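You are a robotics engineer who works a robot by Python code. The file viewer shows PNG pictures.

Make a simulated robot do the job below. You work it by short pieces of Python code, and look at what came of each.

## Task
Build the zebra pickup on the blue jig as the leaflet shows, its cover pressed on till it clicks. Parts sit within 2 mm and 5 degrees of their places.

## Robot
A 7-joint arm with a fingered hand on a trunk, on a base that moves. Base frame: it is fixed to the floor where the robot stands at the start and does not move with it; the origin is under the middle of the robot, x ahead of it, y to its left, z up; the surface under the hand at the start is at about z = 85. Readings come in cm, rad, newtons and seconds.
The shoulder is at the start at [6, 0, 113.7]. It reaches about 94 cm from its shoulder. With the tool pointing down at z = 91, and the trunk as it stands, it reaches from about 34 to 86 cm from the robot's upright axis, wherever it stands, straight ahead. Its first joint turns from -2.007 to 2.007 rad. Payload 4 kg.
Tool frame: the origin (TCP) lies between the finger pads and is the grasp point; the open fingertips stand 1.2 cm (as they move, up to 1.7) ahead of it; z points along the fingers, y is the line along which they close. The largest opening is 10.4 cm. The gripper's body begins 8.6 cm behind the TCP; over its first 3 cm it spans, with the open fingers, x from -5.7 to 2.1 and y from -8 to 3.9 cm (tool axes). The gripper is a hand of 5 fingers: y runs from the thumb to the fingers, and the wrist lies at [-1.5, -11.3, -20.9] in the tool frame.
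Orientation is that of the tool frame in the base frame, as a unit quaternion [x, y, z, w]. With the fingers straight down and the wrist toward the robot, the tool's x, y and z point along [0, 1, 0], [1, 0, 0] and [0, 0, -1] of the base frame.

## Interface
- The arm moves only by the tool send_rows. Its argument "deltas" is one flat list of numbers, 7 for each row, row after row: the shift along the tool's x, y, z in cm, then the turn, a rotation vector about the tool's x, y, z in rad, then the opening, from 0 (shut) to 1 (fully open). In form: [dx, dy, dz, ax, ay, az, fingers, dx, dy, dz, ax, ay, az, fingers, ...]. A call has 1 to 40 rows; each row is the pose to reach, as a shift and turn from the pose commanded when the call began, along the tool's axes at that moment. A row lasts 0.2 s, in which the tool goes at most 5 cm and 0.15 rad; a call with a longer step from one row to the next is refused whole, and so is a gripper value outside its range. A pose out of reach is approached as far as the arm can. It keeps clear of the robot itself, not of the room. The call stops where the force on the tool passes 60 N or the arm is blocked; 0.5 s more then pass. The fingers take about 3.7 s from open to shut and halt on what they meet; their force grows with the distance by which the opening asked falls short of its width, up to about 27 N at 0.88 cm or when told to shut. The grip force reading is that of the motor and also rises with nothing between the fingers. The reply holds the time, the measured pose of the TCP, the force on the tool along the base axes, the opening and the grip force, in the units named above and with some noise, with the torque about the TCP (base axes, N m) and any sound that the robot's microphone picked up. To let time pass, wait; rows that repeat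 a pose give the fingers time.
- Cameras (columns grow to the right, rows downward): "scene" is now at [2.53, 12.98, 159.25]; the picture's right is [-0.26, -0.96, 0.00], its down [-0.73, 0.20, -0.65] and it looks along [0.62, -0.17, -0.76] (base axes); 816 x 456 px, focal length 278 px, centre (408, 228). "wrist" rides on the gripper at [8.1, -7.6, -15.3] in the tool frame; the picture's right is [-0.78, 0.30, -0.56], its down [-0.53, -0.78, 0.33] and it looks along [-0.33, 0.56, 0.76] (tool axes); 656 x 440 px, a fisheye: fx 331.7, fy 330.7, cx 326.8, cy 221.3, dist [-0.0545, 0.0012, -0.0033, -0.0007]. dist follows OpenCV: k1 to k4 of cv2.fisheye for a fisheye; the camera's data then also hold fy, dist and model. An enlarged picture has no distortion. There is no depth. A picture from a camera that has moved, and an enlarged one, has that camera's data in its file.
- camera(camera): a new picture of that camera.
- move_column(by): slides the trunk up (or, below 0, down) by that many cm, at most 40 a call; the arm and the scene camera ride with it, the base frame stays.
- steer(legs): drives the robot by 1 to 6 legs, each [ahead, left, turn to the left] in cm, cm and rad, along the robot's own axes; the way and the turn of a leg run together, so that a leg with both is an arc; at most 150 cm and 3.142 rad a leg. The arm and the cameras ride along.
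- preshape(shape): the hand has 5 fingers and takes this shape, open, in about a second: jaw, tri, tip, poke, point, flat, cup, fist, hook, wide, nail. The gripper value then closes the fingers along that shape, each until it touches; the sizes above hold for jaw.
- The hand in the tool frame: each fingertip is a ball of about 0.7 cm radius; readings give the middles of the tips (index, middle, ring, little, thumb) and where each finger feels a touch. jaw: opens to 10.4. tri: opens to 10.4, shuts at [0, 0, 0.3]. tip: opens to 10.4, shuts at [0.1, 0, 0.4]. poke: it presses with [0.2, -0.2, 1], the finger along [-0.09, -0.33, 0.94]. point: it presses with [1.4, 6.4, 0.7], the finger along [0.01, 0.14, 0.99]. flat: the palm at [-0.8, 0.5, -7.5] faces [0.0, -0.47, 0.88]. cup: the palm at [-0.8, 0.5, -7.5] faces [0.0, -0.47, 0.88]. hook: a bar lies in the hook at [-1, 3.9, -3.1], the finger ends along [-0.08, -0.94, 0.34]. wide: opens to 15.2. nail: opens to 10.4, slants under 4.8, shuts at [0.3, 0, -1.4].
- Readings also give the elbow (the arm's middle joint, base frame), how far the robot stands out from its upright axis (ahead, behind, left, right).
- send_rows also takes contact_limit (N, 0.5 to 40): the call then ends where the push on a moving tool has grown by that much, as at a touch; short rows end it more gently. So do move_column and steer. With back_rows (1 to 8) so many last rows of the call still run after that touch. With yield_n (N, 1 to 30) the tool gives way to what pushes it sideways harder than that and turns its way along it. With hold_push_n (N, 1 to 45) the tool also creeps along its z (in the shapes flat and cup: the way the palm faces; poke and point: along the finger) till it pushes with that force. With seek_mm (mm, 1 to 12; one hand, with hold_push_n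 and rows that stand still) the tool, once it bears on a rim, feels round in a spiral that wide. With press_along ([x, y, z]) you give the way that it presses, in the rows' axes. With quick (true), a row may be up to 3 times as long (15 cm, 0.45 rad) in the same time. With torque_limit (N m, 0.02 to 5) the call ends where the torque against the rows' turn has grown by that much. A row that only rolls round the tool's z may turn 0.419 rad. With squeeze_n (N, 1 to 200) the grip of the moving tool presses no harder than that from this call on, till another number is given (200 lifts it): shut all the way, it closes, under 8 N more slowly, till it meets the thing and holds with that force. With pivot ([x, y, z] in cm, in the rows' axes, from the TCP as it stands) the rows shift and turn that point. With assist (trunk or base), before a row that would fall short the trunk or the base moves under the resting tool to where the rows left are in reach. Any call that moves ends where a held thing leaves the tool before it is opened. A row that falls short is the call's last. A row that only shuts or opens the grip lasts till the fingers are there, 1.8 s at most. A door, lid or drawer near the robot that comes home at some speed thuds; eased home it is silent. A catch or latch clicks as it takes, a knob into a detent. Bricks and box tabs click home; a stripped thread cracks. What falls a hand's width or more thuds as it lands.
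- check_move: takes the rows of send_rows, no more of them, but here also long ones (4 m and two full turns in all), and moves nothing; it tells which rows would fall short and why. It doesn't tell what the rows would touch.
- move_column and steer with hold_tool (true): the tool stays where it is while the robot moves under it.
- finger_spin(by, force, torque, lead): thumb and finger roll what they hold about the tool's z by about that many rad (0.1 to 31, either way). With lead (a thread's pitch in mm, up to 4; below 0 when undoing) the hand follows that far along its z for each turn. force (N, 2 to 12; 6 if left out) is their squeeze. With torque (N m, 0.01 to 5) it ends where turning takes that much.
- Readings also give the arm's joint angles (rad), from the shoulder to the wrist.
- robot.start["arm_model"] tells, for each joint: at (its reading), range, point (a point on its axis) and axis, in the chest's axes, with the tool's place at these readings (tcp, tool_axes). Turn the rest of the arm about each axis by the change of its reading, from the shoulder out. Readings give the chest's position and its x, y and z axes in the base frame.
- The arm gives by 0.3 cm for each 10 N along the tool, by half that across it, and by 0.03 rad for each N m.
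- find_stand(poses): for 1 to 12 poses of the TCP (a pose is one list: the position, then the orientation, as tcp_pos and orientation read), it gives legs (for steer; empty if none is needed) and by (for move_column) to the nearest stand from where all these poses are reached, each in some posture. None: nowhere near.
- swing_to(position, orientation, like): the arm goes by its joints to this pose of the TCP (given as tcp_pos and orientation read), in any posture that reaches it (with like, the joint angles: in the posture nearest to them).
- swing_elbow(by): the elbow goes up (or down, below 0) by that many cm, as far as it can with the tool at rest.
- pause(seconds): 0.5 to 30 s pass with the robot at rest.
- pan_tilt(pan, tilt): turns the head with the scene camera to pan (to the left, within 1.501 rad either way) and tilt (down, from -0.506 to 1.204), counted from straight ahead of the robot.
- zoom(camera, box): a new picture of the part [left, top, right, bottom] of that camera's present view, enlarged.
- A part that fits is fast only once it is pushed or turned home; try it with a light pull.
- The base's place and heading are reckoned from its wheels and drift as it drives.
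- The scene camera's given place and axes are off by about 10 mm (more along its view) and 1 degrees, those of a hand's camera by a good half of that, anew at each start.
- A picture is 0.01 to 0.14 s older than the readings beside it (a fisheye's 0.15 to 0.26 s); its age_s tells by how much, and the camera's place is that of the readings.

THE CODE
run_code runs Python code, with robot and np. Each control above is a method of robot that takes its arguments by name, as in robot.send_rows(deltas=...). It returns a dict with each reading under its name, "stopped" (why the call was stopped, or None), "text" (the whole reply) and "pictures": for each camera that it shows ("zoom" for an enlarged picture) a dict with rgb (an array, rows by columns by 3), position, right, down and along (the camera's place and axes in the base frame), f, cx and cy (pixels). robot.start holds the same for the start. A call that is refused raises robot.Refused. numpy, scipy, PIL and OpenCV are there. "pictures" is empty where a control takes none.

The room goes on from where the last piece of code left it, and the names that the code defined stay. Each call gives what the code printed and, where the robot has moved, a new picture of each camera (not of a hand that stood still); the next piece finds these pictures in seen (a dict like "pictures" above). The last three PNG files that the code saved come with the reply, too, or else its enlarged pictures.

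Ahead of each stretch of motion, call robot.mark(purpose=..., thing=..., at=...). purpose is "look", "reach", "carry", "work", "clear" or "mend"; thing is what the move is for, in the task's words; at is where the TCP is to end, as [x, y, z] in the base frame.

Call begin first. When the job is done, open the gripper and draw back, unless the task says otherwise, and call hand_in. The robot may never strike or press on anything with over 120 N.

Request:
begin()

```text
The code runs in /workdir/runs/start0.
t: 0.0
tcp_pos: [43.47, -20.22, 109.0]
orientation: [0.708, 0.707, 0.001, 0.0]
ft_force: [0.8, -0.6, 0.3]
wrist_torque: [-0.03, 0.0, 0.01]
opening: 10.35
finger_force: 0.0
shape: jaw
fingertips: [[0.61, 5.8, 0.34], [-1.09, 5.92, 0.49], [-2.88, 5.95, -0.07], [-4.35, 5.71, -1.87], [-0.06, -5.85, 0.17]]
joint angles: [0.637, 0.124, -0.063, 2.005, 0.74, 0.621, -1.225]
elbow: [9.52, -2.51, 148.74]
trunk travel left (down, up): [-71.7, 27.3]
robot x, y, heading: [-0.04, 0.12, 0.0]
stands out: [51.1, 27.6, 27.6, 27.6]
chest position: [0.05, -0.1, 113.69]
chest axes: [[1.0, 0.0, -0.0008], [0.0, 1.0, -0.0001], [0.0008, 0.0001, 1.0]]
head pan, tilt: [-0.269, 0.866]
at 0 s; pictures: scene, wrist
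```

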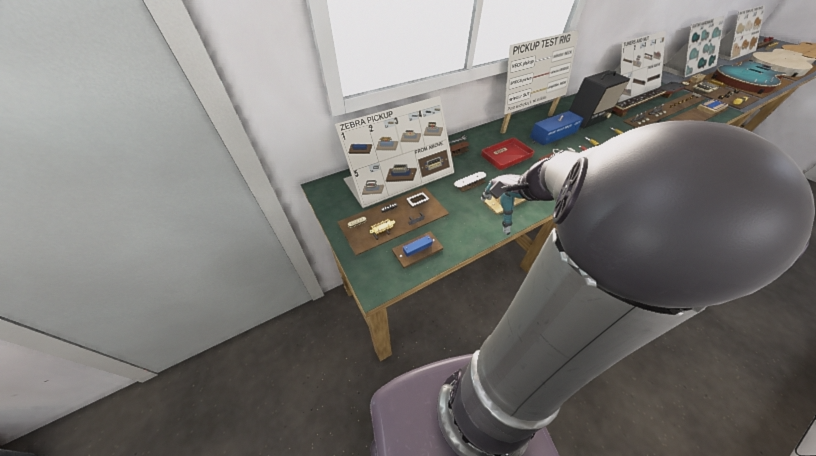

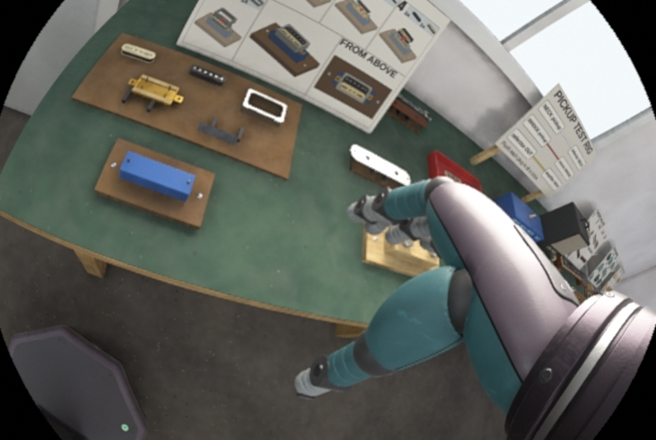

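```python
from PIL import Image
import os
def save(p,name,scale=1):
    im=Image.fromarray(np.asarray(p['rgb']).astype(np.uint8))
    if scale!=1: im=im.resize((int(im.width*scale),int(im.height*scale)),Image.LANCZOS)
    im.save(name)
r=robot.zoom(camera='scene',box=[330,90,465,210]); z1=r['pictures']['zoom']; save(z1,'leaf.png')
print({k:(v if k!='rgb' else v.shape) for k,v in z1.items()})
r=robot.zoom(camera='scene',box=[330,180,460,275]); z2=r['pictures']['zoom']; save(z2,'parts.png')
print(robot.start.keys()); print(robot.start['arm_model'])
print({k:(v if k!='rgb' else v.shape) for k,v in robot.start['pictures']['wrist'].items()})
```

```text
{'position': array([  2.53,  12.98, 159.25]), 'right': array([-2.649e-01, -9.643e-01,  3.000e-04]), 'down': array([-0.7344,  0.2015, -0.6482]), 'along': array([ 0.625 , -0.1719, -0.7615]), 'f': 1054.9, 'cx': 447.9, 'cy': 524.4, 'age_s': 0.033, 'rgb': (456, 816, 3)}
dict_keys(['stopped', 'text', 't', 'tcp_pos', 'orientation', 'ft_force', 'wrist_torque', 'opening', 'finger_force', 'shape', 'fingertips', 'joint angles', 'elbow', 'trunk travel left (down, up)', 'robot x, y, heading', 'stands out', 'chest position', 'chest axes', 'head pan, tilt', 'pictures', 'arm_model'])
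{'at': [0.63635, 0.12322, -0.06231, 2.00608, 0.73985, 0.62204, -1.22452], 'range': [[-1.95477, 1.95477], [-0.31416, 2.70526], [-2.56563, 2.56563], [0.03491, 2.6529], [-2.86234, 2.86234], [-2.00713, 2.00713], [-3.00197, 3.00197]], 'point': [[5.92, -0.01, -9.98], [5.91, -0.01, 0.02], [6.95, -0.78, 10.44], [9.35, -2.57, 34.75], [16.6, -8.71, 28.82], [32.01, -21.76, 16.23], [36.23, -21.76, 10.64]], 'axis': [[0.0008, 0.0001, -1.0], [0.5943, 0.8042, 0.0005], [0.0982, -0.0732, 0.9925], [0.6428, 0.766, -0.0071], [0.6475, -0.5483, -0.5293], [0.7508, 0.3394, 0.5667], [0.6025, -0.0002, -0.7981]], 'slides': [False, False, False, False, False, False, False], 'tcp': [43.38, -20.26, -4.69], 'tool_axes': [[0.0001, 1.0, -0.0001], [1.0, -0.0001, 0.0009], [0.0009, -0.0001, -1.0]]}
{'position': array([ 35.84, -12.01, 124.29]), 'right': array([ 0.2968, -0.7766,  0.5558]), 'down': array([-0.7773, -0.5345, -0.3318]), 'along': array([ 0.5548, -0.3335, -0.7623]), 'f': 331.7, 'cx': 326.8, 'cy': 221.3, 'fy': 330.7, 'dist': array([-0.0545,  0.0012, -0.0033, -0.0007]), 'model': 'fisheye', 'age_s': 0.179, 'rgb': (440, 656, 3)}
at 0 s; pictures: leaf.png, parts.png
```

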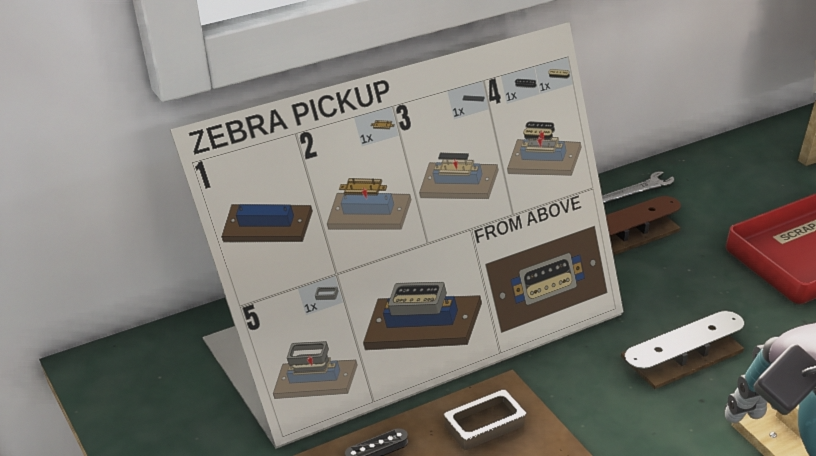

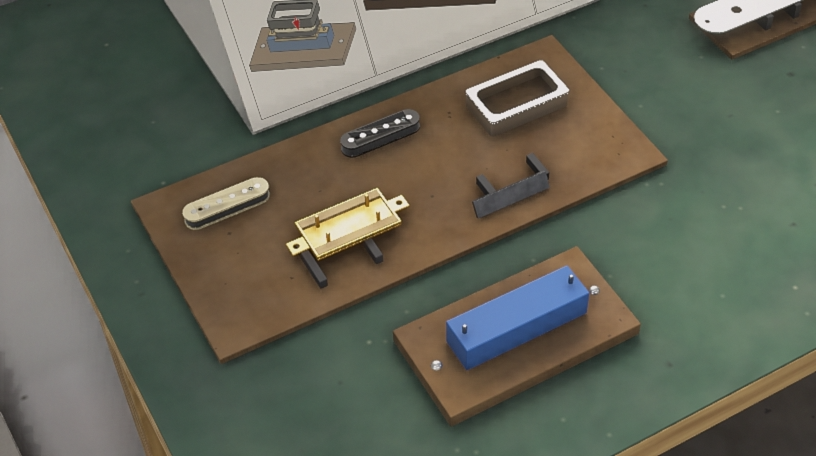

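```python
def zs(box,name=None,cam='scene',scale=1):
    p=robot.zoom(camera=cam,box=box)['pictures']['zoom']
    if name: save(p,name,scale)
    return p
a=zs([365,100,450,160],'l1.png',scale=1.6)
b=zs([355,148,425,200],'l2.png',scale=1.6)
c=zs([408,140,458,182],'l3.png',scale=1.6)
```

```text
at 0 s; pictures: l1.png, l2.png, l3.png
```

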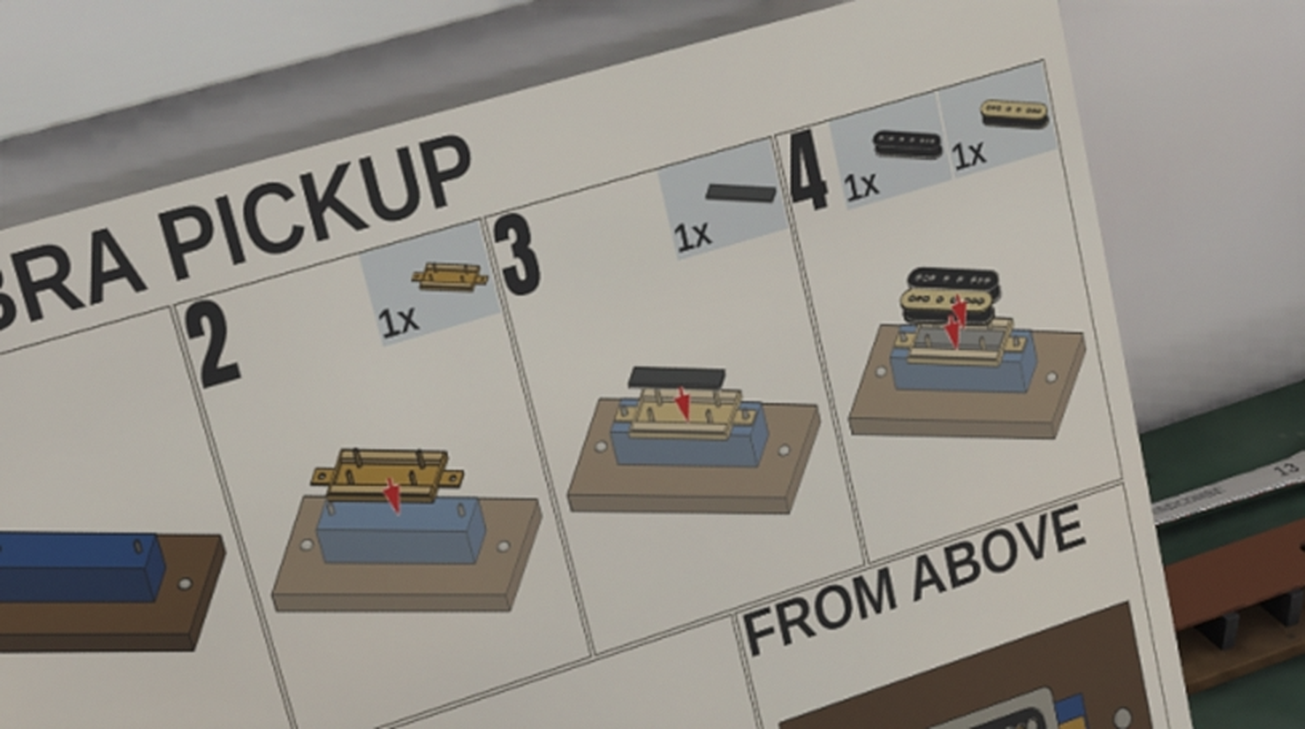

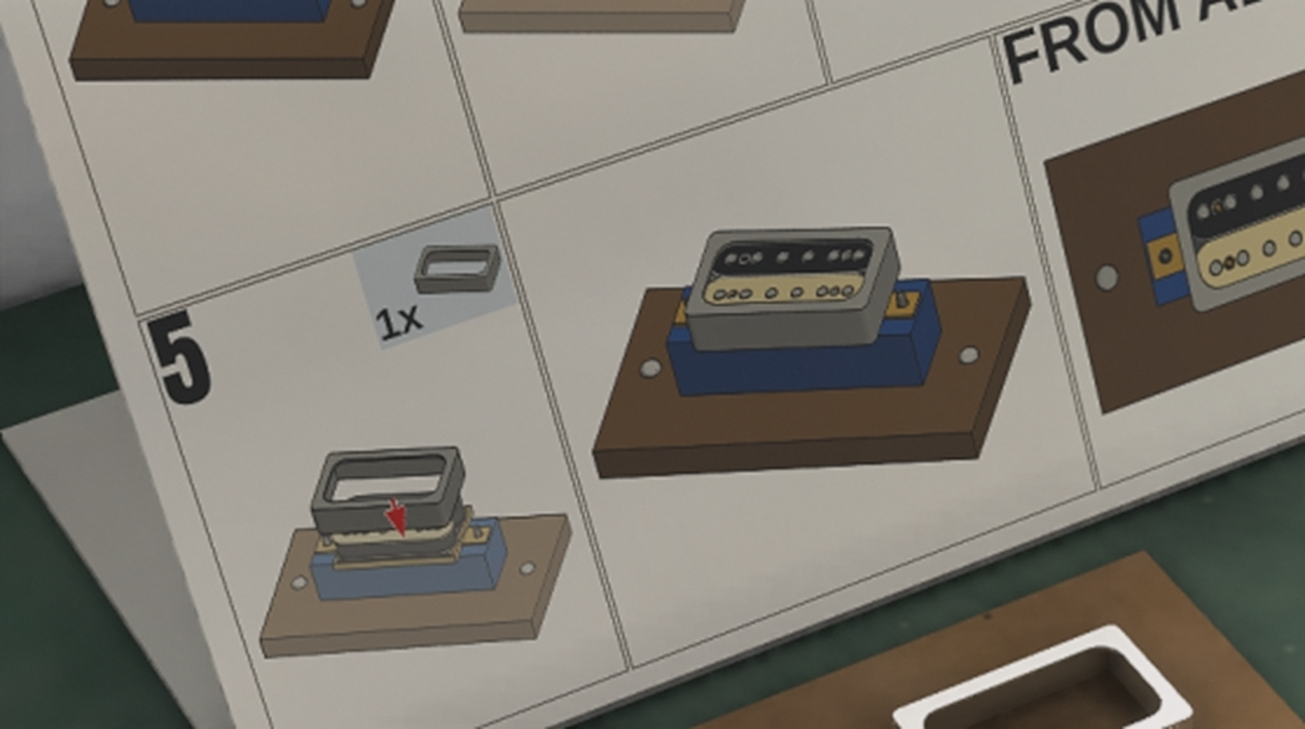

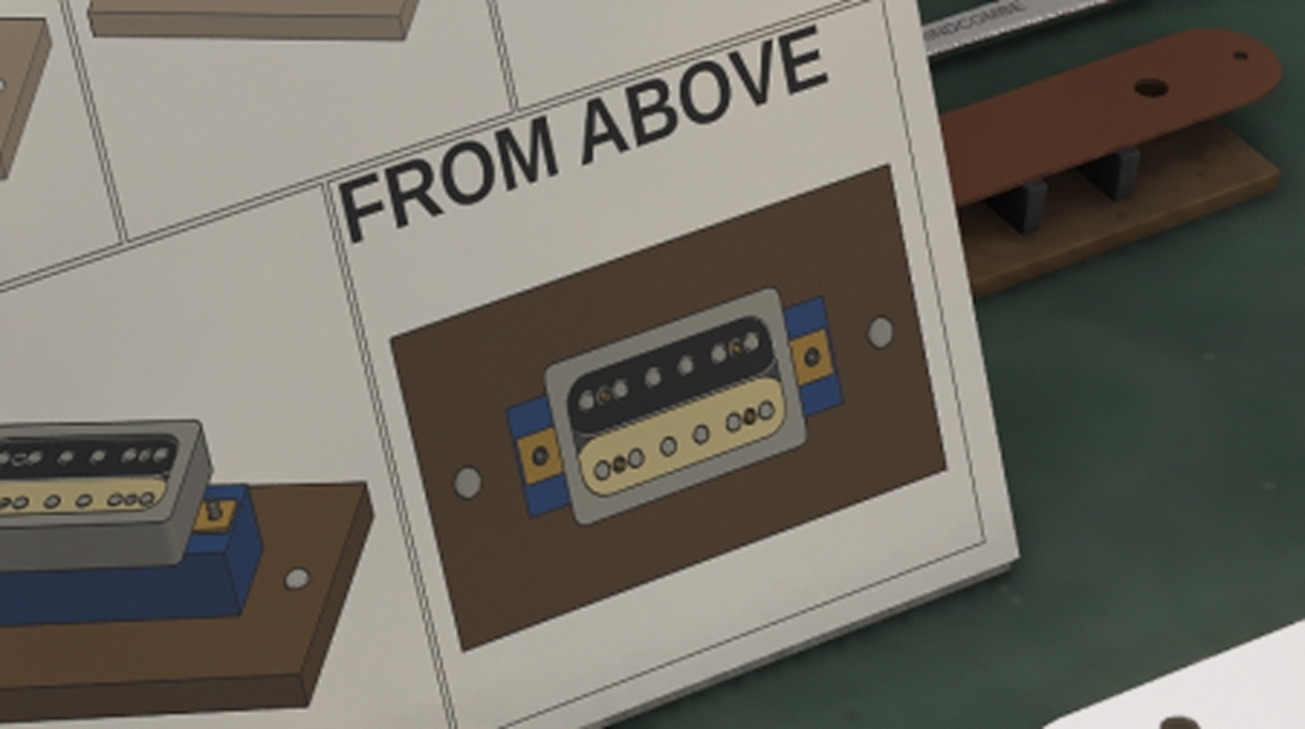

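```python
S1=zs([340,195,410,245],'s1.png',scale=1.6)
S2=zs([385,185,450,235],'s2.png',scale=1.6)
S3=zs([388,228,448,270],'s3.png',scale=1.6)
for p in (S1,S2,S3): print(p['f'],p['cx'],p['cy'])
```

```text
2531.7 709.0 301.0
2531.7 321.4 392.2
3014.0 299.4 0.0
at 0 s; pictures: s1.png, s2.png, s3.png
```

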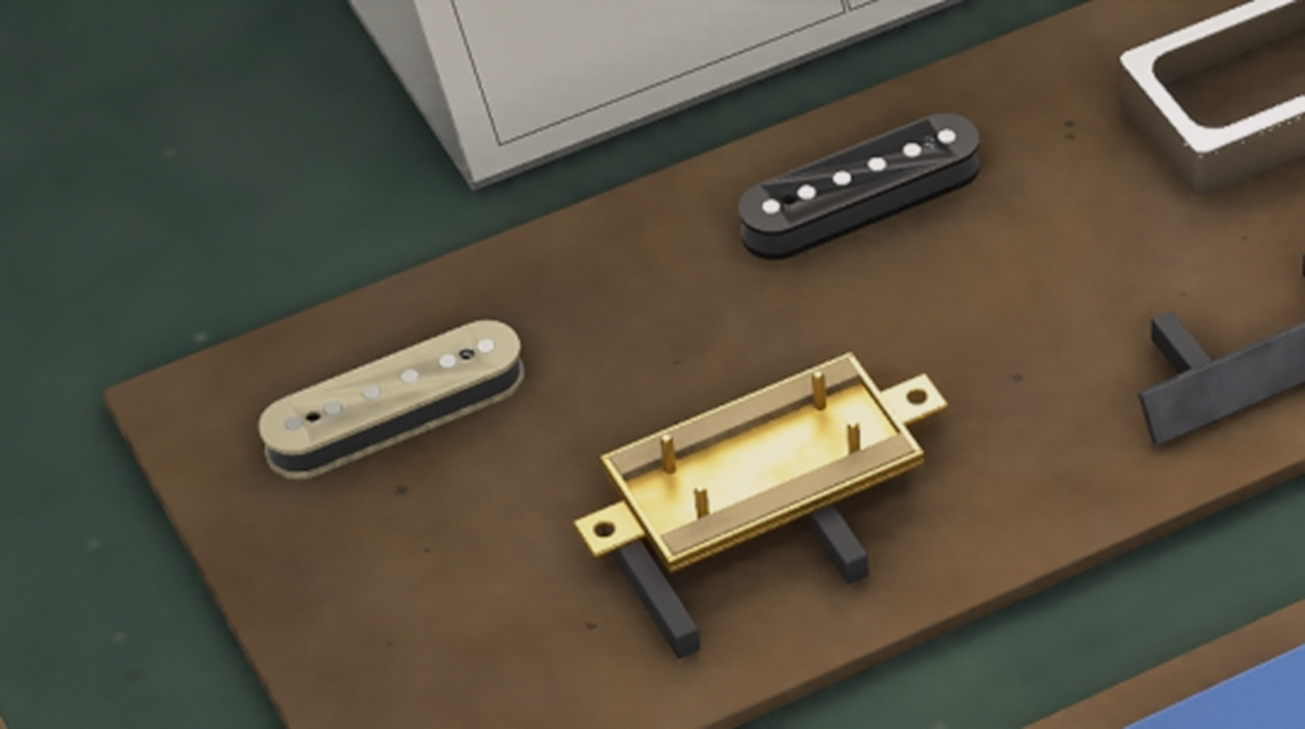

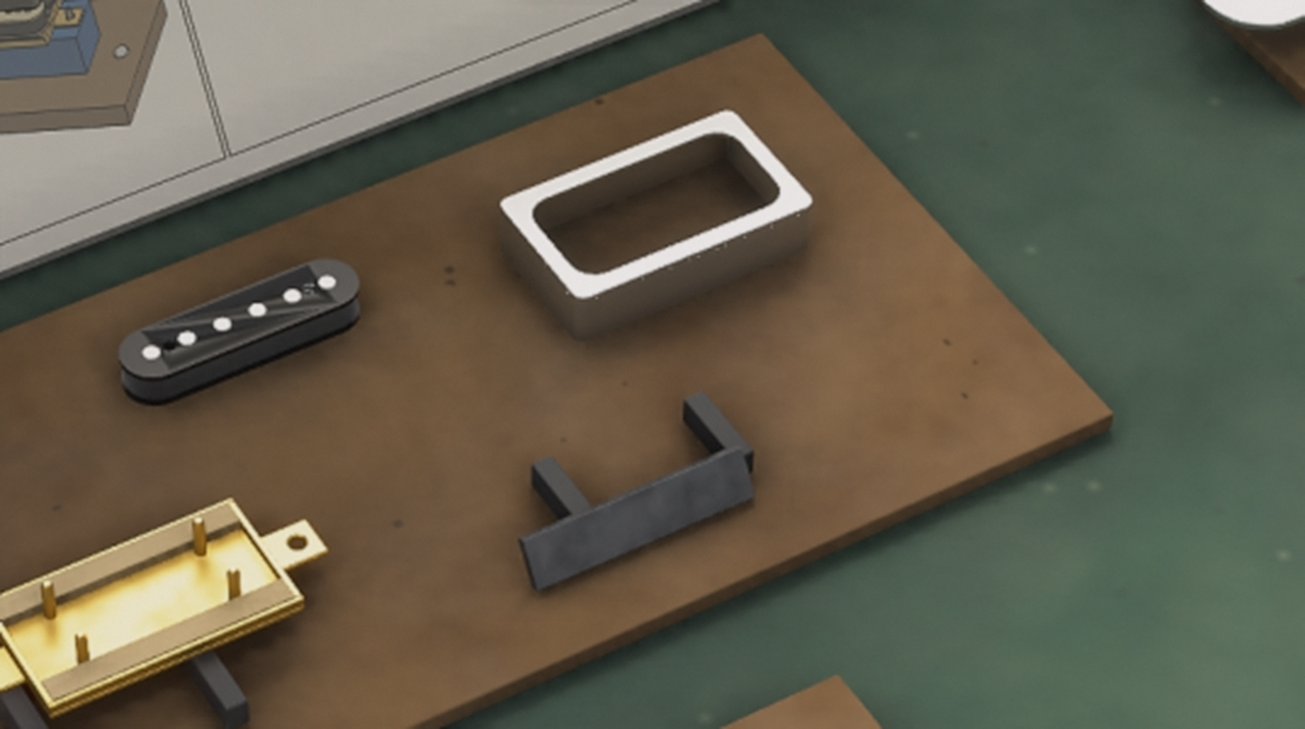

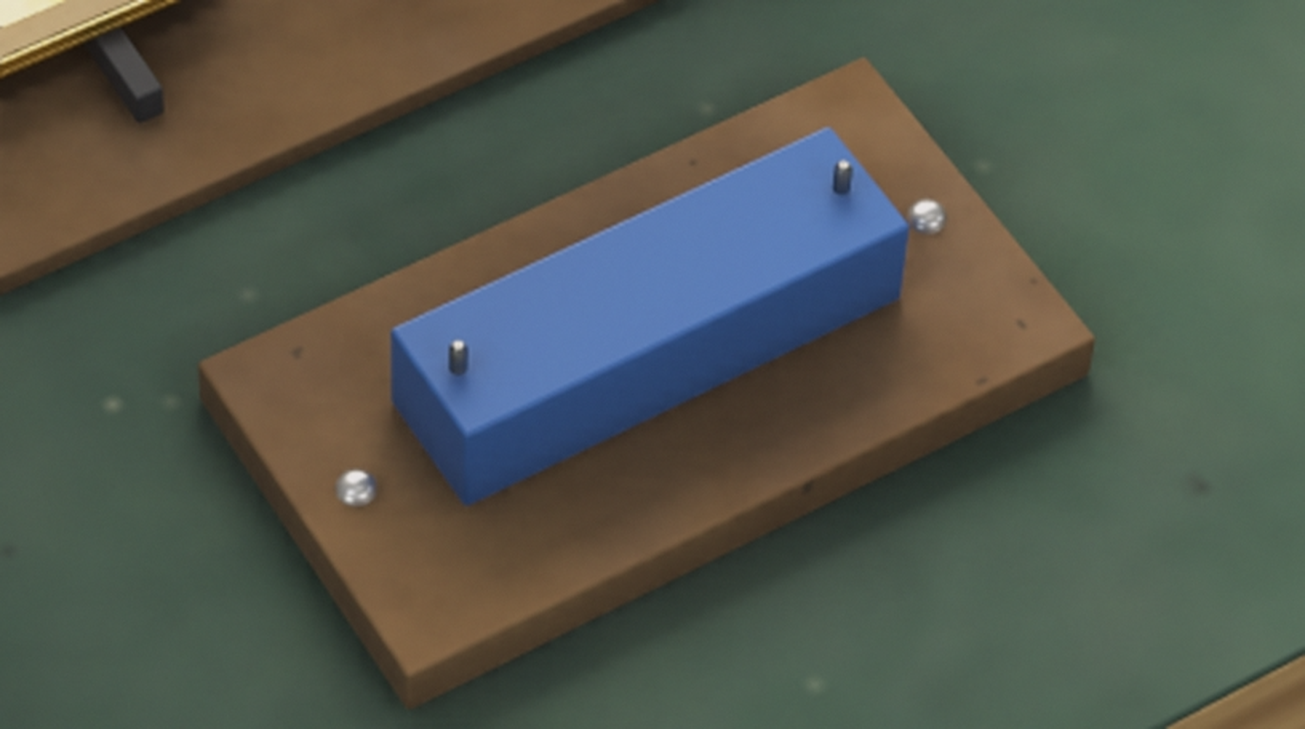

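```python
W1=zs([100,30,230,125],'w1.png',cam='wrist',scale=1.8)
W2=zs([180,60,310,155],'w2.png',cam='wrist',scale=1.8)
W3=zs([90,130,225,235],'w3.png',cam='wrist',scale=1.8)
for p in (W1,W2,W3): print({k:(v if k!='rgb' else v.shape) for k,v in p.items()})
```

```text
{'position': array([ 35.84, -12.01, 124.29]), 'right': array([ 0.2968, -0.7766,  0.5558]), 'down': array([-0.7773, -0.5345, -0.3318]), 'along': array([ 0.5548, -0.3335, -0.7623]), 'f': 887.7, 'cx': 933.5, 'cy': 861.5, 'age_s': 0.179, 'rgb': (656, 656, 3)}
{'position': array([ 35.84, -12.01, 124.29]), 'right': array([ 0.2968, -0.7766,  0.5558]), 'down': array([-0.7773, -0.5345, -0.3318]), 'along': array([ 0.5548, -0.3335, -0.7623]), 'f': 1347.1, 'cx': 725.1, 'cy': 864.7, 'age_s': 0.179, 'rgb': (656, 656, 3)}
{'position': array([ 35.84, -12.01, 124.29]), 'right': array([ 0.2968, -0.7766,  0.5558]), 'down': array([-0.7773, -0.5345, -0.3318]), 'along': array([ 0.5548, -0.3335, -0.7623]), 'f': 1045.1, 'cx': 989.2, 'cy': 491.7, 'age_s': 0.179, 'rgb': (656, 656, 3)}
at 0 s; pictures: w1.png, w2.png, w3.png
```

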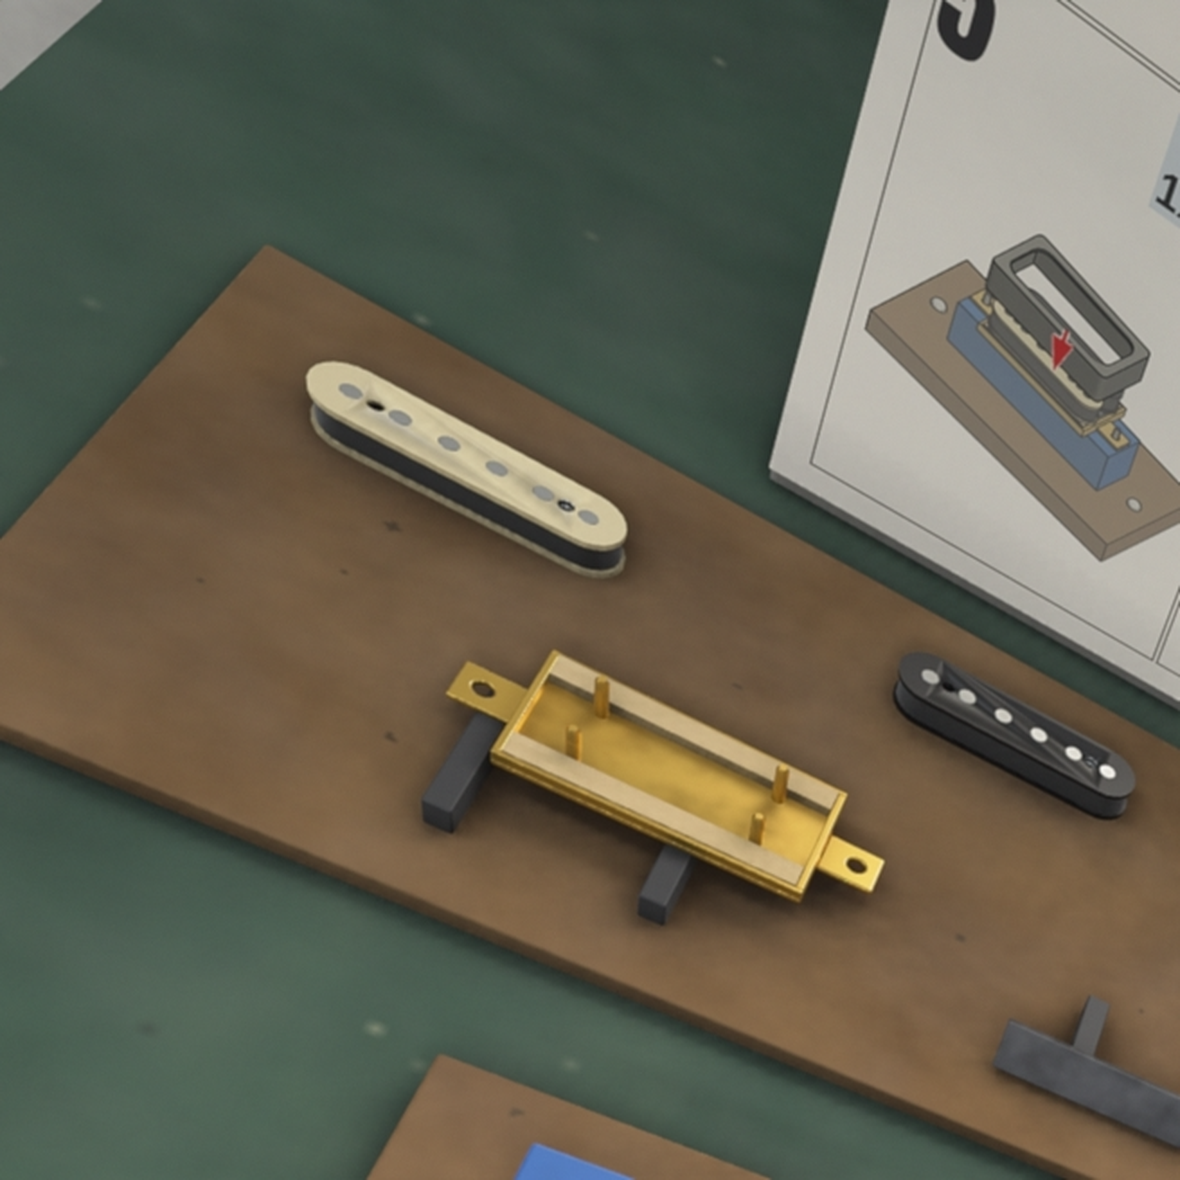

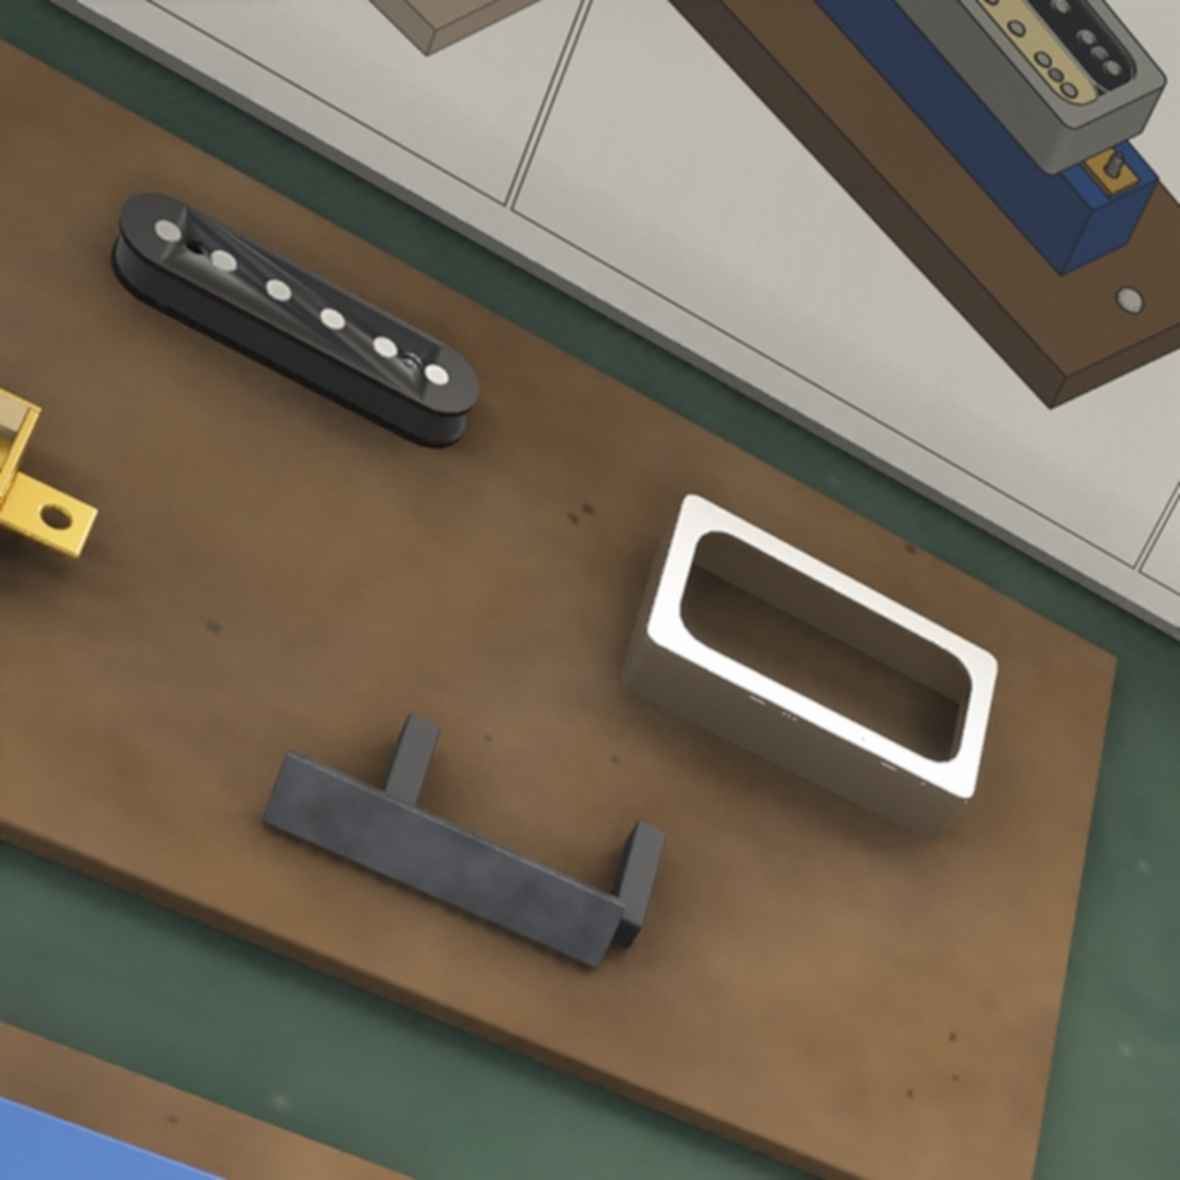

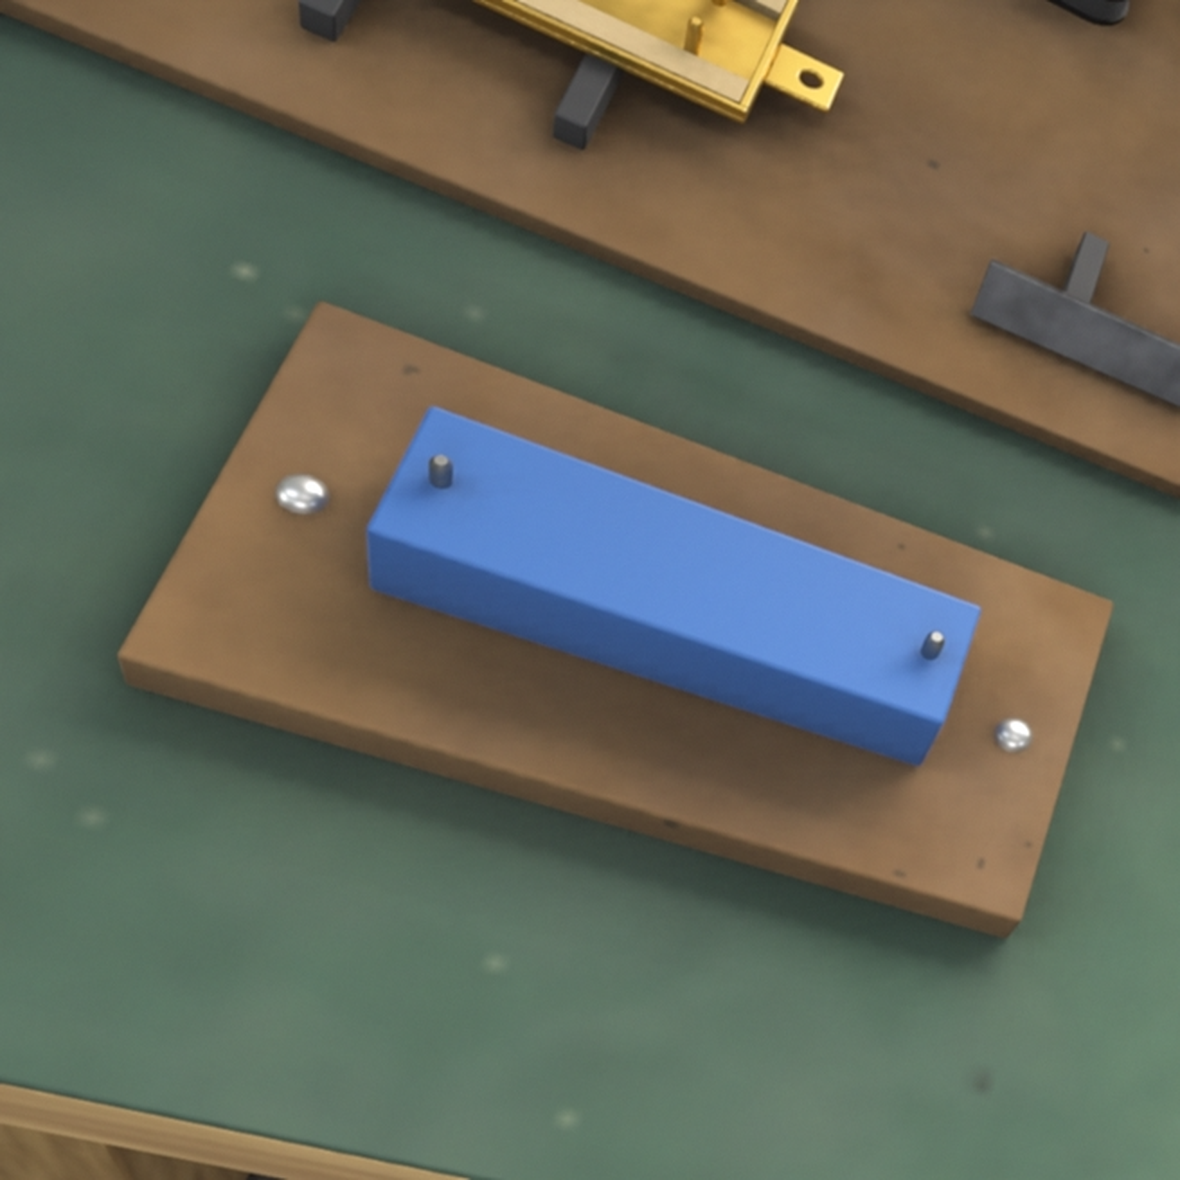

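```python
from scipy.spatial.transform import Rotation as Rot
from scipy.optimize import least_squares
np.set_printoptions(precision=3,suppress=True,linewidth=160)
OBS=[] # (name, pic, cam, u, v)
def add(p,cam,sc,d):
    for k,(u,v) in d.items(): OBS.append((k,p,cam,(u+0.5)/sc,(v+0.5)/sc))
ss=1305/816; ws=1180/656
add(S1,'s',ss,dict(earL=(604,529),earR=(917,397),rimFL=(601,458),rimFR=(851,352),rimNR=(923,455),rimNL=(671,564),pFL=(667,438),pFR=(818,374),pNL=(700,490),pNR=(853,425),
 c1=(293,424),c2=(333,408),c3=(371,392),c4=(409,377),c5=(447,361),c6=(486,345),chL=(313,416),chR=(467,354),b1=(771,206),b2=(807,192),b3=(842,178),b4=(877,164),b5=(912,150),b6=(946,136),bdFL=(104,391),sp1=(402,490),sp2=(591,626),sp3=(1017,378)))
add(W1,'w',ws,dict(earL=(482,689),earR=(857,865),rimFL=(555,651),rimFR=(846,794),rimNR=(802,893),rimNL=(492,753),pFL=(601,679),pFR=(782,768),pNL=(573,727),pNR=(758,816),
 c1=(350,391),c2=(399,417),c3=(448,443),c4=(496,468),c5=(542,493),c6=(588,517),chL=(376,405),chR=(566,506),b1=(930,677),b2=(967,697),b3=(1003,716),b4=(1039,735),b5=(1073,753),b6=(1107,772),bdFL=(268,245),sp1=(392,526),sp2=(390,737),sp3=(960,937)))
add(S2,'s',ss,dict(cvFL=(499,203),cvFR=(731,108),cvNR=(814,203),cvNL=(578,300),mFL=(521,540),mFR=(741,448),mNR=(754,497),mNL=(538,590),bdFR=(762,33),sp4=(599,101),sp5=(947,342),sp6=(964,396),sp7=(449,270)))
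add(W2,'w',ws,dict(cvFL=(686,491),cvFR=(1000,659),cvNR=(972,801),cvNL=(645,637),mFL=(290,750),mFR=(625,904),mNR=(596,968),mNL=(263,820),bdFR=(1117,657),sp4=(910,549),sp5=(952,1036),sp6=(910,1093),sp7=(587,509)))
add(S3,'s',ss,dict(jFL=(393,330),jFR=(829,126),jNR=(908,226),jNL=(469,434),jpL=(458,344),jpR=(843,163),jbFL=(200,364),jbFR=(864,57),jbNR=(1094,338),jbNL=(408,680),scL=(356,488),scR=(927,216),sp8=(297,352),sp9=(1021,324),sp10=(981,381),t1=(814,685),t2=(113,405),t3=(248,294)))
add(W3,'w',ws,dict(jFL=(432,406),jFR=(980,607),jNR=(944,720),jNL=(368,528),jpL=(440,460),jpR=(936,637),jbFL=(322,302),jbFR=(1113,603),jbNR=(1021,919),jbNL=(119,655),scL=(302,494),scR=(1013,735),sp8=(410,370),sp9=(981,863),sp10=(899,873),t1=(567,1118),t2=(244,271),t3=(474,313)))
def camRT(p,c):
    R=np.array([p['right'],p['down'],p['along']]).T
    U,_,Vt=np.linalg.svd(R); R=U@Vt
    return R@Rot.from_rotvec(c[3:6]).as_matrix(), np.array(p['position'])+R@c[:3]
CAL={'s':np.zeros(6),'w':np.zeros(6)}
def proj(p,cam,X,cal=None):
    R,t=camRT(p,(cal or CAL)[cam]); q=(np.asarray(X)-t)@R
    return np.stack([p['f']*q[...,0]/q[...,2]+p['cx'],p['f']*q[...,1]/q[...,2]+p['cy']],-1)
def ray(p,cam,u,v,cal=None):
    R,t=camRT(p,(cal or CAL)[cam]); d=R@np.array([(u-p['cx'])/p['f'],(v-p['cy'])/p['f'],1]); return t,d/np.linalg.norm(d)
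def tri(rays):
    A=sum(np.eye(3)-np.outer(d,d) for t,d in rays); b=sum((np.eye(3)-np.outer(d,d))@t for t,d in rays)
    X=np.linalg.solve(A,b); return X,max(np.linalg.norm(np.cross(X-t,d)) for t,d in rays)
names=list(dict.fromkeys(o[0] for o in OBS))
P={}
for n in names:
    X,e=tri([ray(o[1],o[2],o[3],o[4]) for o in OBS if o[0]==n]); P[n]=X; print(n,X,round(e,2))
```

```text
earL [64.989  8.815 85.455] 0.01
earR [67.358  0.664 85.284] 0.1
rimFL [67.065  8.491 85.663] 0.05
rimFR [68.841  1.949 85.688] 0.08
rimNR [65.373  0.989 85.449] 0.11
rimNL [63.426  7.506 85.613] 0.05
pFL [66.383  6.925 86.667] 0.05
pFR [67.509  3.013 86.603] 0.06
pNL [64.706  6.484 86.567] 0.07
pNR [65.78   2.555 86.537] 0.09
c1 [70.026 15.465 85.683] 0.01
c2 [70.236 14.459 85.742] 0.01
c3 [70.539 13.496 85.71 ] 0.01
c4 [70.836 12.531 85.677] 0.03
c5 [71.102 11.553 85.677] 0.02
c6 [71.352 10.546 85.709] 0.03
chL [70.175 14.964 85.665] 0.01
chR [71.244 11.042 85.651] 0.03
b1 [74.308  2.784 85.64 ] 0.08
b2 [74.569  1.795 85.636] 0.09
b3 [74.846  0.822 85.627] 0.1
b4 [75.154 -0.162 85.59 ] 0.12
b5 [75.371 -1.137 85.64 ] 0.12
b6 [75.701 -2.114 85.568] 0.12
bdFL [73.284 19.848 84.639] 0.0
sp1 [68.212 13.248 84.592] 0.01
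sp2 [63.002  9.597 84.435] 0.01
sp3 [68.217 -2.05  84.267] 0.11
cvFL [76.76  -7.028 86.229] 0.18
cvFR [ 78.845 -14.03   86.101] 0.23
cvNR [ 75.209 -15.169  85.681] 0.23
cvNL [73.091 -8.11  85.887] 0.16
mFL [65.973 -4.612 85.372] 0.14
mFR [ 67.586 -10.738  85.326] 0.19
mNR [ 66.959 -10.949  84.04 ] 0.14
mNL [65.178 -4.833 84.276] 0.11
bdFR [ 82.967 -16.298  84.76 ] 0.26
sp4 [ 81.535 -11.165  84.644] 0.2
sp5 [ 71.239 -17.599  83.683] 0.21
sp6 [ 69.543 -17.488  83.358] 0.19
sp7 [76.42  -5.564 84.459] 0.15
jFL [54.447  0.367 87.098] 0.05
jFR [57.252 -9.063 86.719] 0.07
jNR [54.681 -9.811 86.509] 0.08
jNL [51.75  -0.366 87.144] 0.03
jpL [53.269 -0.578 87.835] 0.03
jpR [55.698 -8.805 87.506] 0.05
jbFL [56.311  3.705 84.752] 0.03
jbFR [ 60.732 -11.093  84.133] 0.08
jbNR [ 52.962 -13.259  83.85 ] 0.02
jbNL [48.523  1.655 84.562] 0.01
scL [52.727  1.543 84.75 ] 0.01
scR [ 56.426 -10.981  84.215] 0.05
sp8 [56.048  1.856 84.795] 0.02
sp9 [ 53.52  -11.939  84.055] 0.02
sp10 [ 52.364 -10.716  84.155] 0.01
t1 [46.72  -7.152 81.935] 1.62
t2 [56.582  5.399 83.652] 0.02
t3 [58.529  2.267 83.609] 0.03
at 0 s; pictures: none, as the robot has not moved
```

```python
OBS=[o for o in OBS if o[0]!='t1']
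LEVEL=[['earL','earR'],['rimFL','rimFR','rimNR','rimNL'],['pFL','pFR','pNL','pNR'],['c1','c2','c3','c4','c5','c6','b1','b2','b3','b4','b5','b6'],
 ['bdFL','bdFR','sp1','sp2','sp3','sp4','sp5','sp6','sp7'],['cvFL','cvFR','cvNR','cvNL'],['jFL','jFR','jNR','jNL'],['jpL','jpR'],['jbFL','jbFR','jbNR','jbNL','sp8','sp9','sp10'],['scL','scR'],['t2','t3']]
FIX={} # name -> (xyz, sigma)
def BA(verbose=True,posesig=None):
    global CAL,P,COV
    names=[n for n in dict.fromkeys(o[0] for o in OBS) if n in FIX or len({tuple(np.round(o[1]['position'],1)) for o in OBS if o[0]==n})>1]
    obs=[o for o in OBS if o[0] in names]
    for n in names:
        if n not in P: P[n]=FIX[n][0] if n in FIX else tri([ray(o[1],o[2],o[3],o[4]) for o in OBS if o[0]==n])[0]
    idx={n:i for i,n in enumerate(names)}
    pics={}
    for o in obs: pics.setdefault(id(o[1]),[o[1],o[2],[],[]]); pics[id(o[1])][2].append(idx[o[0]]); pics[id(o[1])][3].append(o[3:5])
    def f(x):
        cal={'s':x[:6],'w':x[6:12]}; X=x[12:].reshape(-1,3); r=[]
        for p,cam,ii,uv in pics.values():
            d=np.linalg.norm(X0[ii]-p['position'],axis=1)[:,None]
            sig=np.maximum(0.8,0.015*p['f']/d)
            r.append(((proj(p,cam,X[ii],cal)-np.array(uv))/sig).ravel())
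        for g in LEVEL:
            z=np.array([X[idx[n],2] for n in g if n in idx])
            if len(z): r.append((z-z.mean())/0.02)
        for n,(xyz,s) in FIX.items():
            if n in idx: r.append((X[idx[n]]-xyz)/s)
        r.append(x[:3]/0.8); r.append(x[3:6]/0.012); r.append(x[6:9]/0.45); r.append(x[9:12]/0.007)
        return np.concatenate(r)
    X0=np.array([P[n] for n in names])
    s=least_squares(f,np.r_[CAL['s'],CAL['w'],X0.ravel()],loss='soft_l1',f_scale=2)
    CAL={'s':s.x[:6],'w':s.x[6:12]}
    for n in names: P[n]=s.x[12:].reshape(-1,3)[idx[n]]
    COV=np.linalg.inv(s.jac.T@s.jac); sd=np.sqrt(np.diag(COV))
    print('cal',CAL,'\nsd',sd[:12],'cost',s.cost,len(s.fun)-len(s.x))
    if verbose:
        for n in names: print(n,P[n],sd[12:].reshape(-1,3)[idx[n]].round(2),[float(np.round(np.linalg.norm(proj(o[1],o[2],P[n])-o[3:5]),1)) for o in obs if o[0]==n])
BA()
M1=zs([195,110,255,155],'m1.png',cam='wrist',scale=1.8)
M2=zs([120,70,190,120],'m2.png',cam='wrist',scale=1.8)
print(M1['f'],M2['f'])
```

```text
cal {'s': array([-0.144, -0.354,  0.012, -0.004,  0.004, -0.01 ]), 'w': array([-0.05 ,  0.108,  0.006, -0.003, -0.006,  0.001])} 
sd [0.499 0.463 0.774 0.004 0.005 0.005 0.402 0.405 0.449 0.005 0.004 0.005] cost 17.964936337870874 110
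earL [64.254  8.612 86.   ] [0.78 0.53 0.9 ] [0.5, 0.5]
earR [66.47   0.555 85.996] [0.81 0.49 0.9 ] [0.3, 0.3]
rimFL [66.289  8.295 86.211] [0.81 0.53 0.9 ] [0.3, 0.2]
rimFR [68.074  1.842 86.216] [0.83 0.5  0.9 ] [0.6, 0.6]
rimNR [64.483  0.865 86.21 ] [0.78 0.48 0.9 ] [0.8, 0.8]
rimNL [62.678  7.305 86.212] [0.75 0.51 0.9 ] [0.2, 0.2]
pFL [65.661  6.757 87.165] [0.8  0.52 0.88] [0.3, 0.3]
pFR [66.733  2.886 87.163] [0.81 0.5  0.88] [0.4, 0.5]
pNL [63.938  6.298 87.161] [0.77 0.51 0.88] [0.6, 0.6]
pNR [64.98   2.421 87.162] [0.78 0.49 0.88] [0.2, 0.2]
c1 [69.267 15.219 86.123] [0.86 0.6  0.9 ] [0.2, 0.2]
c2 [69.519 14.245 86.129] [0.86 0.59 0.9 ] [0.4, 0.3]
c3 [69.799 13.282 86.126] [0.86 0.58 0.9 ] [0.2, 0.2]
c4 [70.067 12.317 86.124] [0.87 0.58 0.9 ] [0.1, 0.1]
c5 [70.335 11.351 86.124] [0.87 0.57 0.9 ] [0.3, 0.3]
c6 [70.609 10.364 86.127] [0.87 0.56 0.9 ] [0.4, 0.3]
chL [69.428 14.73  86.089] [0.86 0.6  0.9 ] [0.0, 0.0]
chR [70.478 10.848 86.093] [0.87 0.56 0.9 ] [0.0, 0.1]
b1 [73.485  2.684 86.125] [0.92 0.52 0.9 ] [0.3, 0.3]
b2 [73.74   1.707 86.125] [0.92 0.52 0.9 ] [0.2, 0.3]
b3 [74.006  0.746 86.125] [0.92 0.51 0.9 ] [0.1, 0.2]
b4 [74.277 -0.226 86.124] [0.93 0.51 0.9 ] [0.2, 0.2]
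b5 [74.538 -1.187 86.126] [0.93 0.51 0.9 ] [0.1, 0.1]
b6 [74.803 -2.151 86.123] [0.94 0.51 0.9 ] [0.3, 0.4]
bdFL [72.478 19.566 85.056] [0.92 0.66 0.92] [0.5, 0.5]
sp1 [67.467 13.02  85.062] [0.83 0.58 0.92] [0.3, 0.2]
sp2 [62.244  9.363 85.059] [0.75 0.53 0.92] [0.2, 0.2]
sp3 [67.263 -2.117 85.059] [0.82 0.48 0.92] [0.1, 0.1]
cvFL [76.024 -7.001 86.613] [0.96 0.51 0.9 ] [0.7, 0.6]
cvFR [ 77.973 -13.905  86.609] [1.   0.54 0.9 ] [0.1, 0.1]
cvNR [ 73.999 -14.953  86.606] [0.93 0.53 0.9 ] [0.7, 0.6]
cvNL [72.099 -8.062 86.608] [0.9 0.5 0.9] [0.4, 0.3]
mFL [65.015 -4.64  86.238] [0.79 0.47 0.9 ] [0.7, 0.5]
mFR [ 66.435 -10.618  86.407] [0.81 0.49 0.9 ] [0.9, 0.7]
mNR [ 65.731 -10.815  85.249] [0.81 0.49 0.92] [0.2, 0.2]
mNL [64.178 -4.86  85.227] [0.78 0.47 0.91] [0.0, 0.0]
bdFR [ 82.271 -16.186  85.06 ] [1.07 0.57 0.92] [0.3, 0.4]
sp4 [ 80.711 -11.085  85.06 ] [1.04 0.54 0.92] [0.3, 0.2]
sp5 [ 69.763 -17.24   85.061] [0.87 0.53 0.92] [0.3, 0.2]
sp6 [ 67.86  -17.061  85.058] [0.84 0.53 0.92] [0.3, 0.2]
sp7 [75.48  -5.554 85.06 ] [0.95 0.51 0.92] [0.1, 0.0]
jFL [53.734  0.216 87.942] [0.63 0.45 0.86] [0.3, 0.3]
jFR [56.267 -9.    87.944] [0.66 0.45 0.87] [0.2, 0.3]
jNR [53.653 -9.716 87.939] [0.63 0.45 0.87] [1.0, 0.9]
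jNL [51.115 -0.506 87.952] [0.6  0.44 0.86] [0.7, 0.6]
jpL [52.582 -0.715 88.682] [0.61 0.45 0.85] [0.4, 0.5]
jpR [54.783 -8.754 88.684] [0.64 0.45 0.85] [0.8, 0.9]
jbFL [55.575  3.509 85.566] [0.66 0.47 0.9 ] [0.3, 0.3]
jbFR [ 59.538 -10.945  85.567] [0.71 0.47 0.9 ] [0.4, 0.5]
jbNR [ 51.878 -13.034  85.565] [0.61 0.46 0.9 ] [0.3, 0.3]
jbNL [47.876  1.451 85.558] [0.57 0.45 0.9 ] [1.5, 1.0]
scL [52.025  1.364 85.656] [0.61 0.46 0.9 ] [0.2, 0.2]
scR [ 55.364 -10.853  85.659] [0.65 0.46 0.9 ] [0.4, 0.4]
sp8 [55.343  1.695 85.574] [0.65 0.46 0.9 ] [0.8, 0.7]
sp9 [ 52.518 -11.786  85.569] [0.62 0.46 0.9 ] [0.3, 0.3]
sp10 [ 51.447 -10.615  85.57 ] [0.6  0.45 0.9 ] [0.4, 0.4]
t2 [55.844  5.18  84.456] [0.66 0.49 0.92] [0.1, 0.1]
t3 [57.736  2.097 84.458] [0.69 0.47 0.92] [0.3, 0.3]
2447.2 1762.7
at 0 s; pictures: m1.png, m2.png
```

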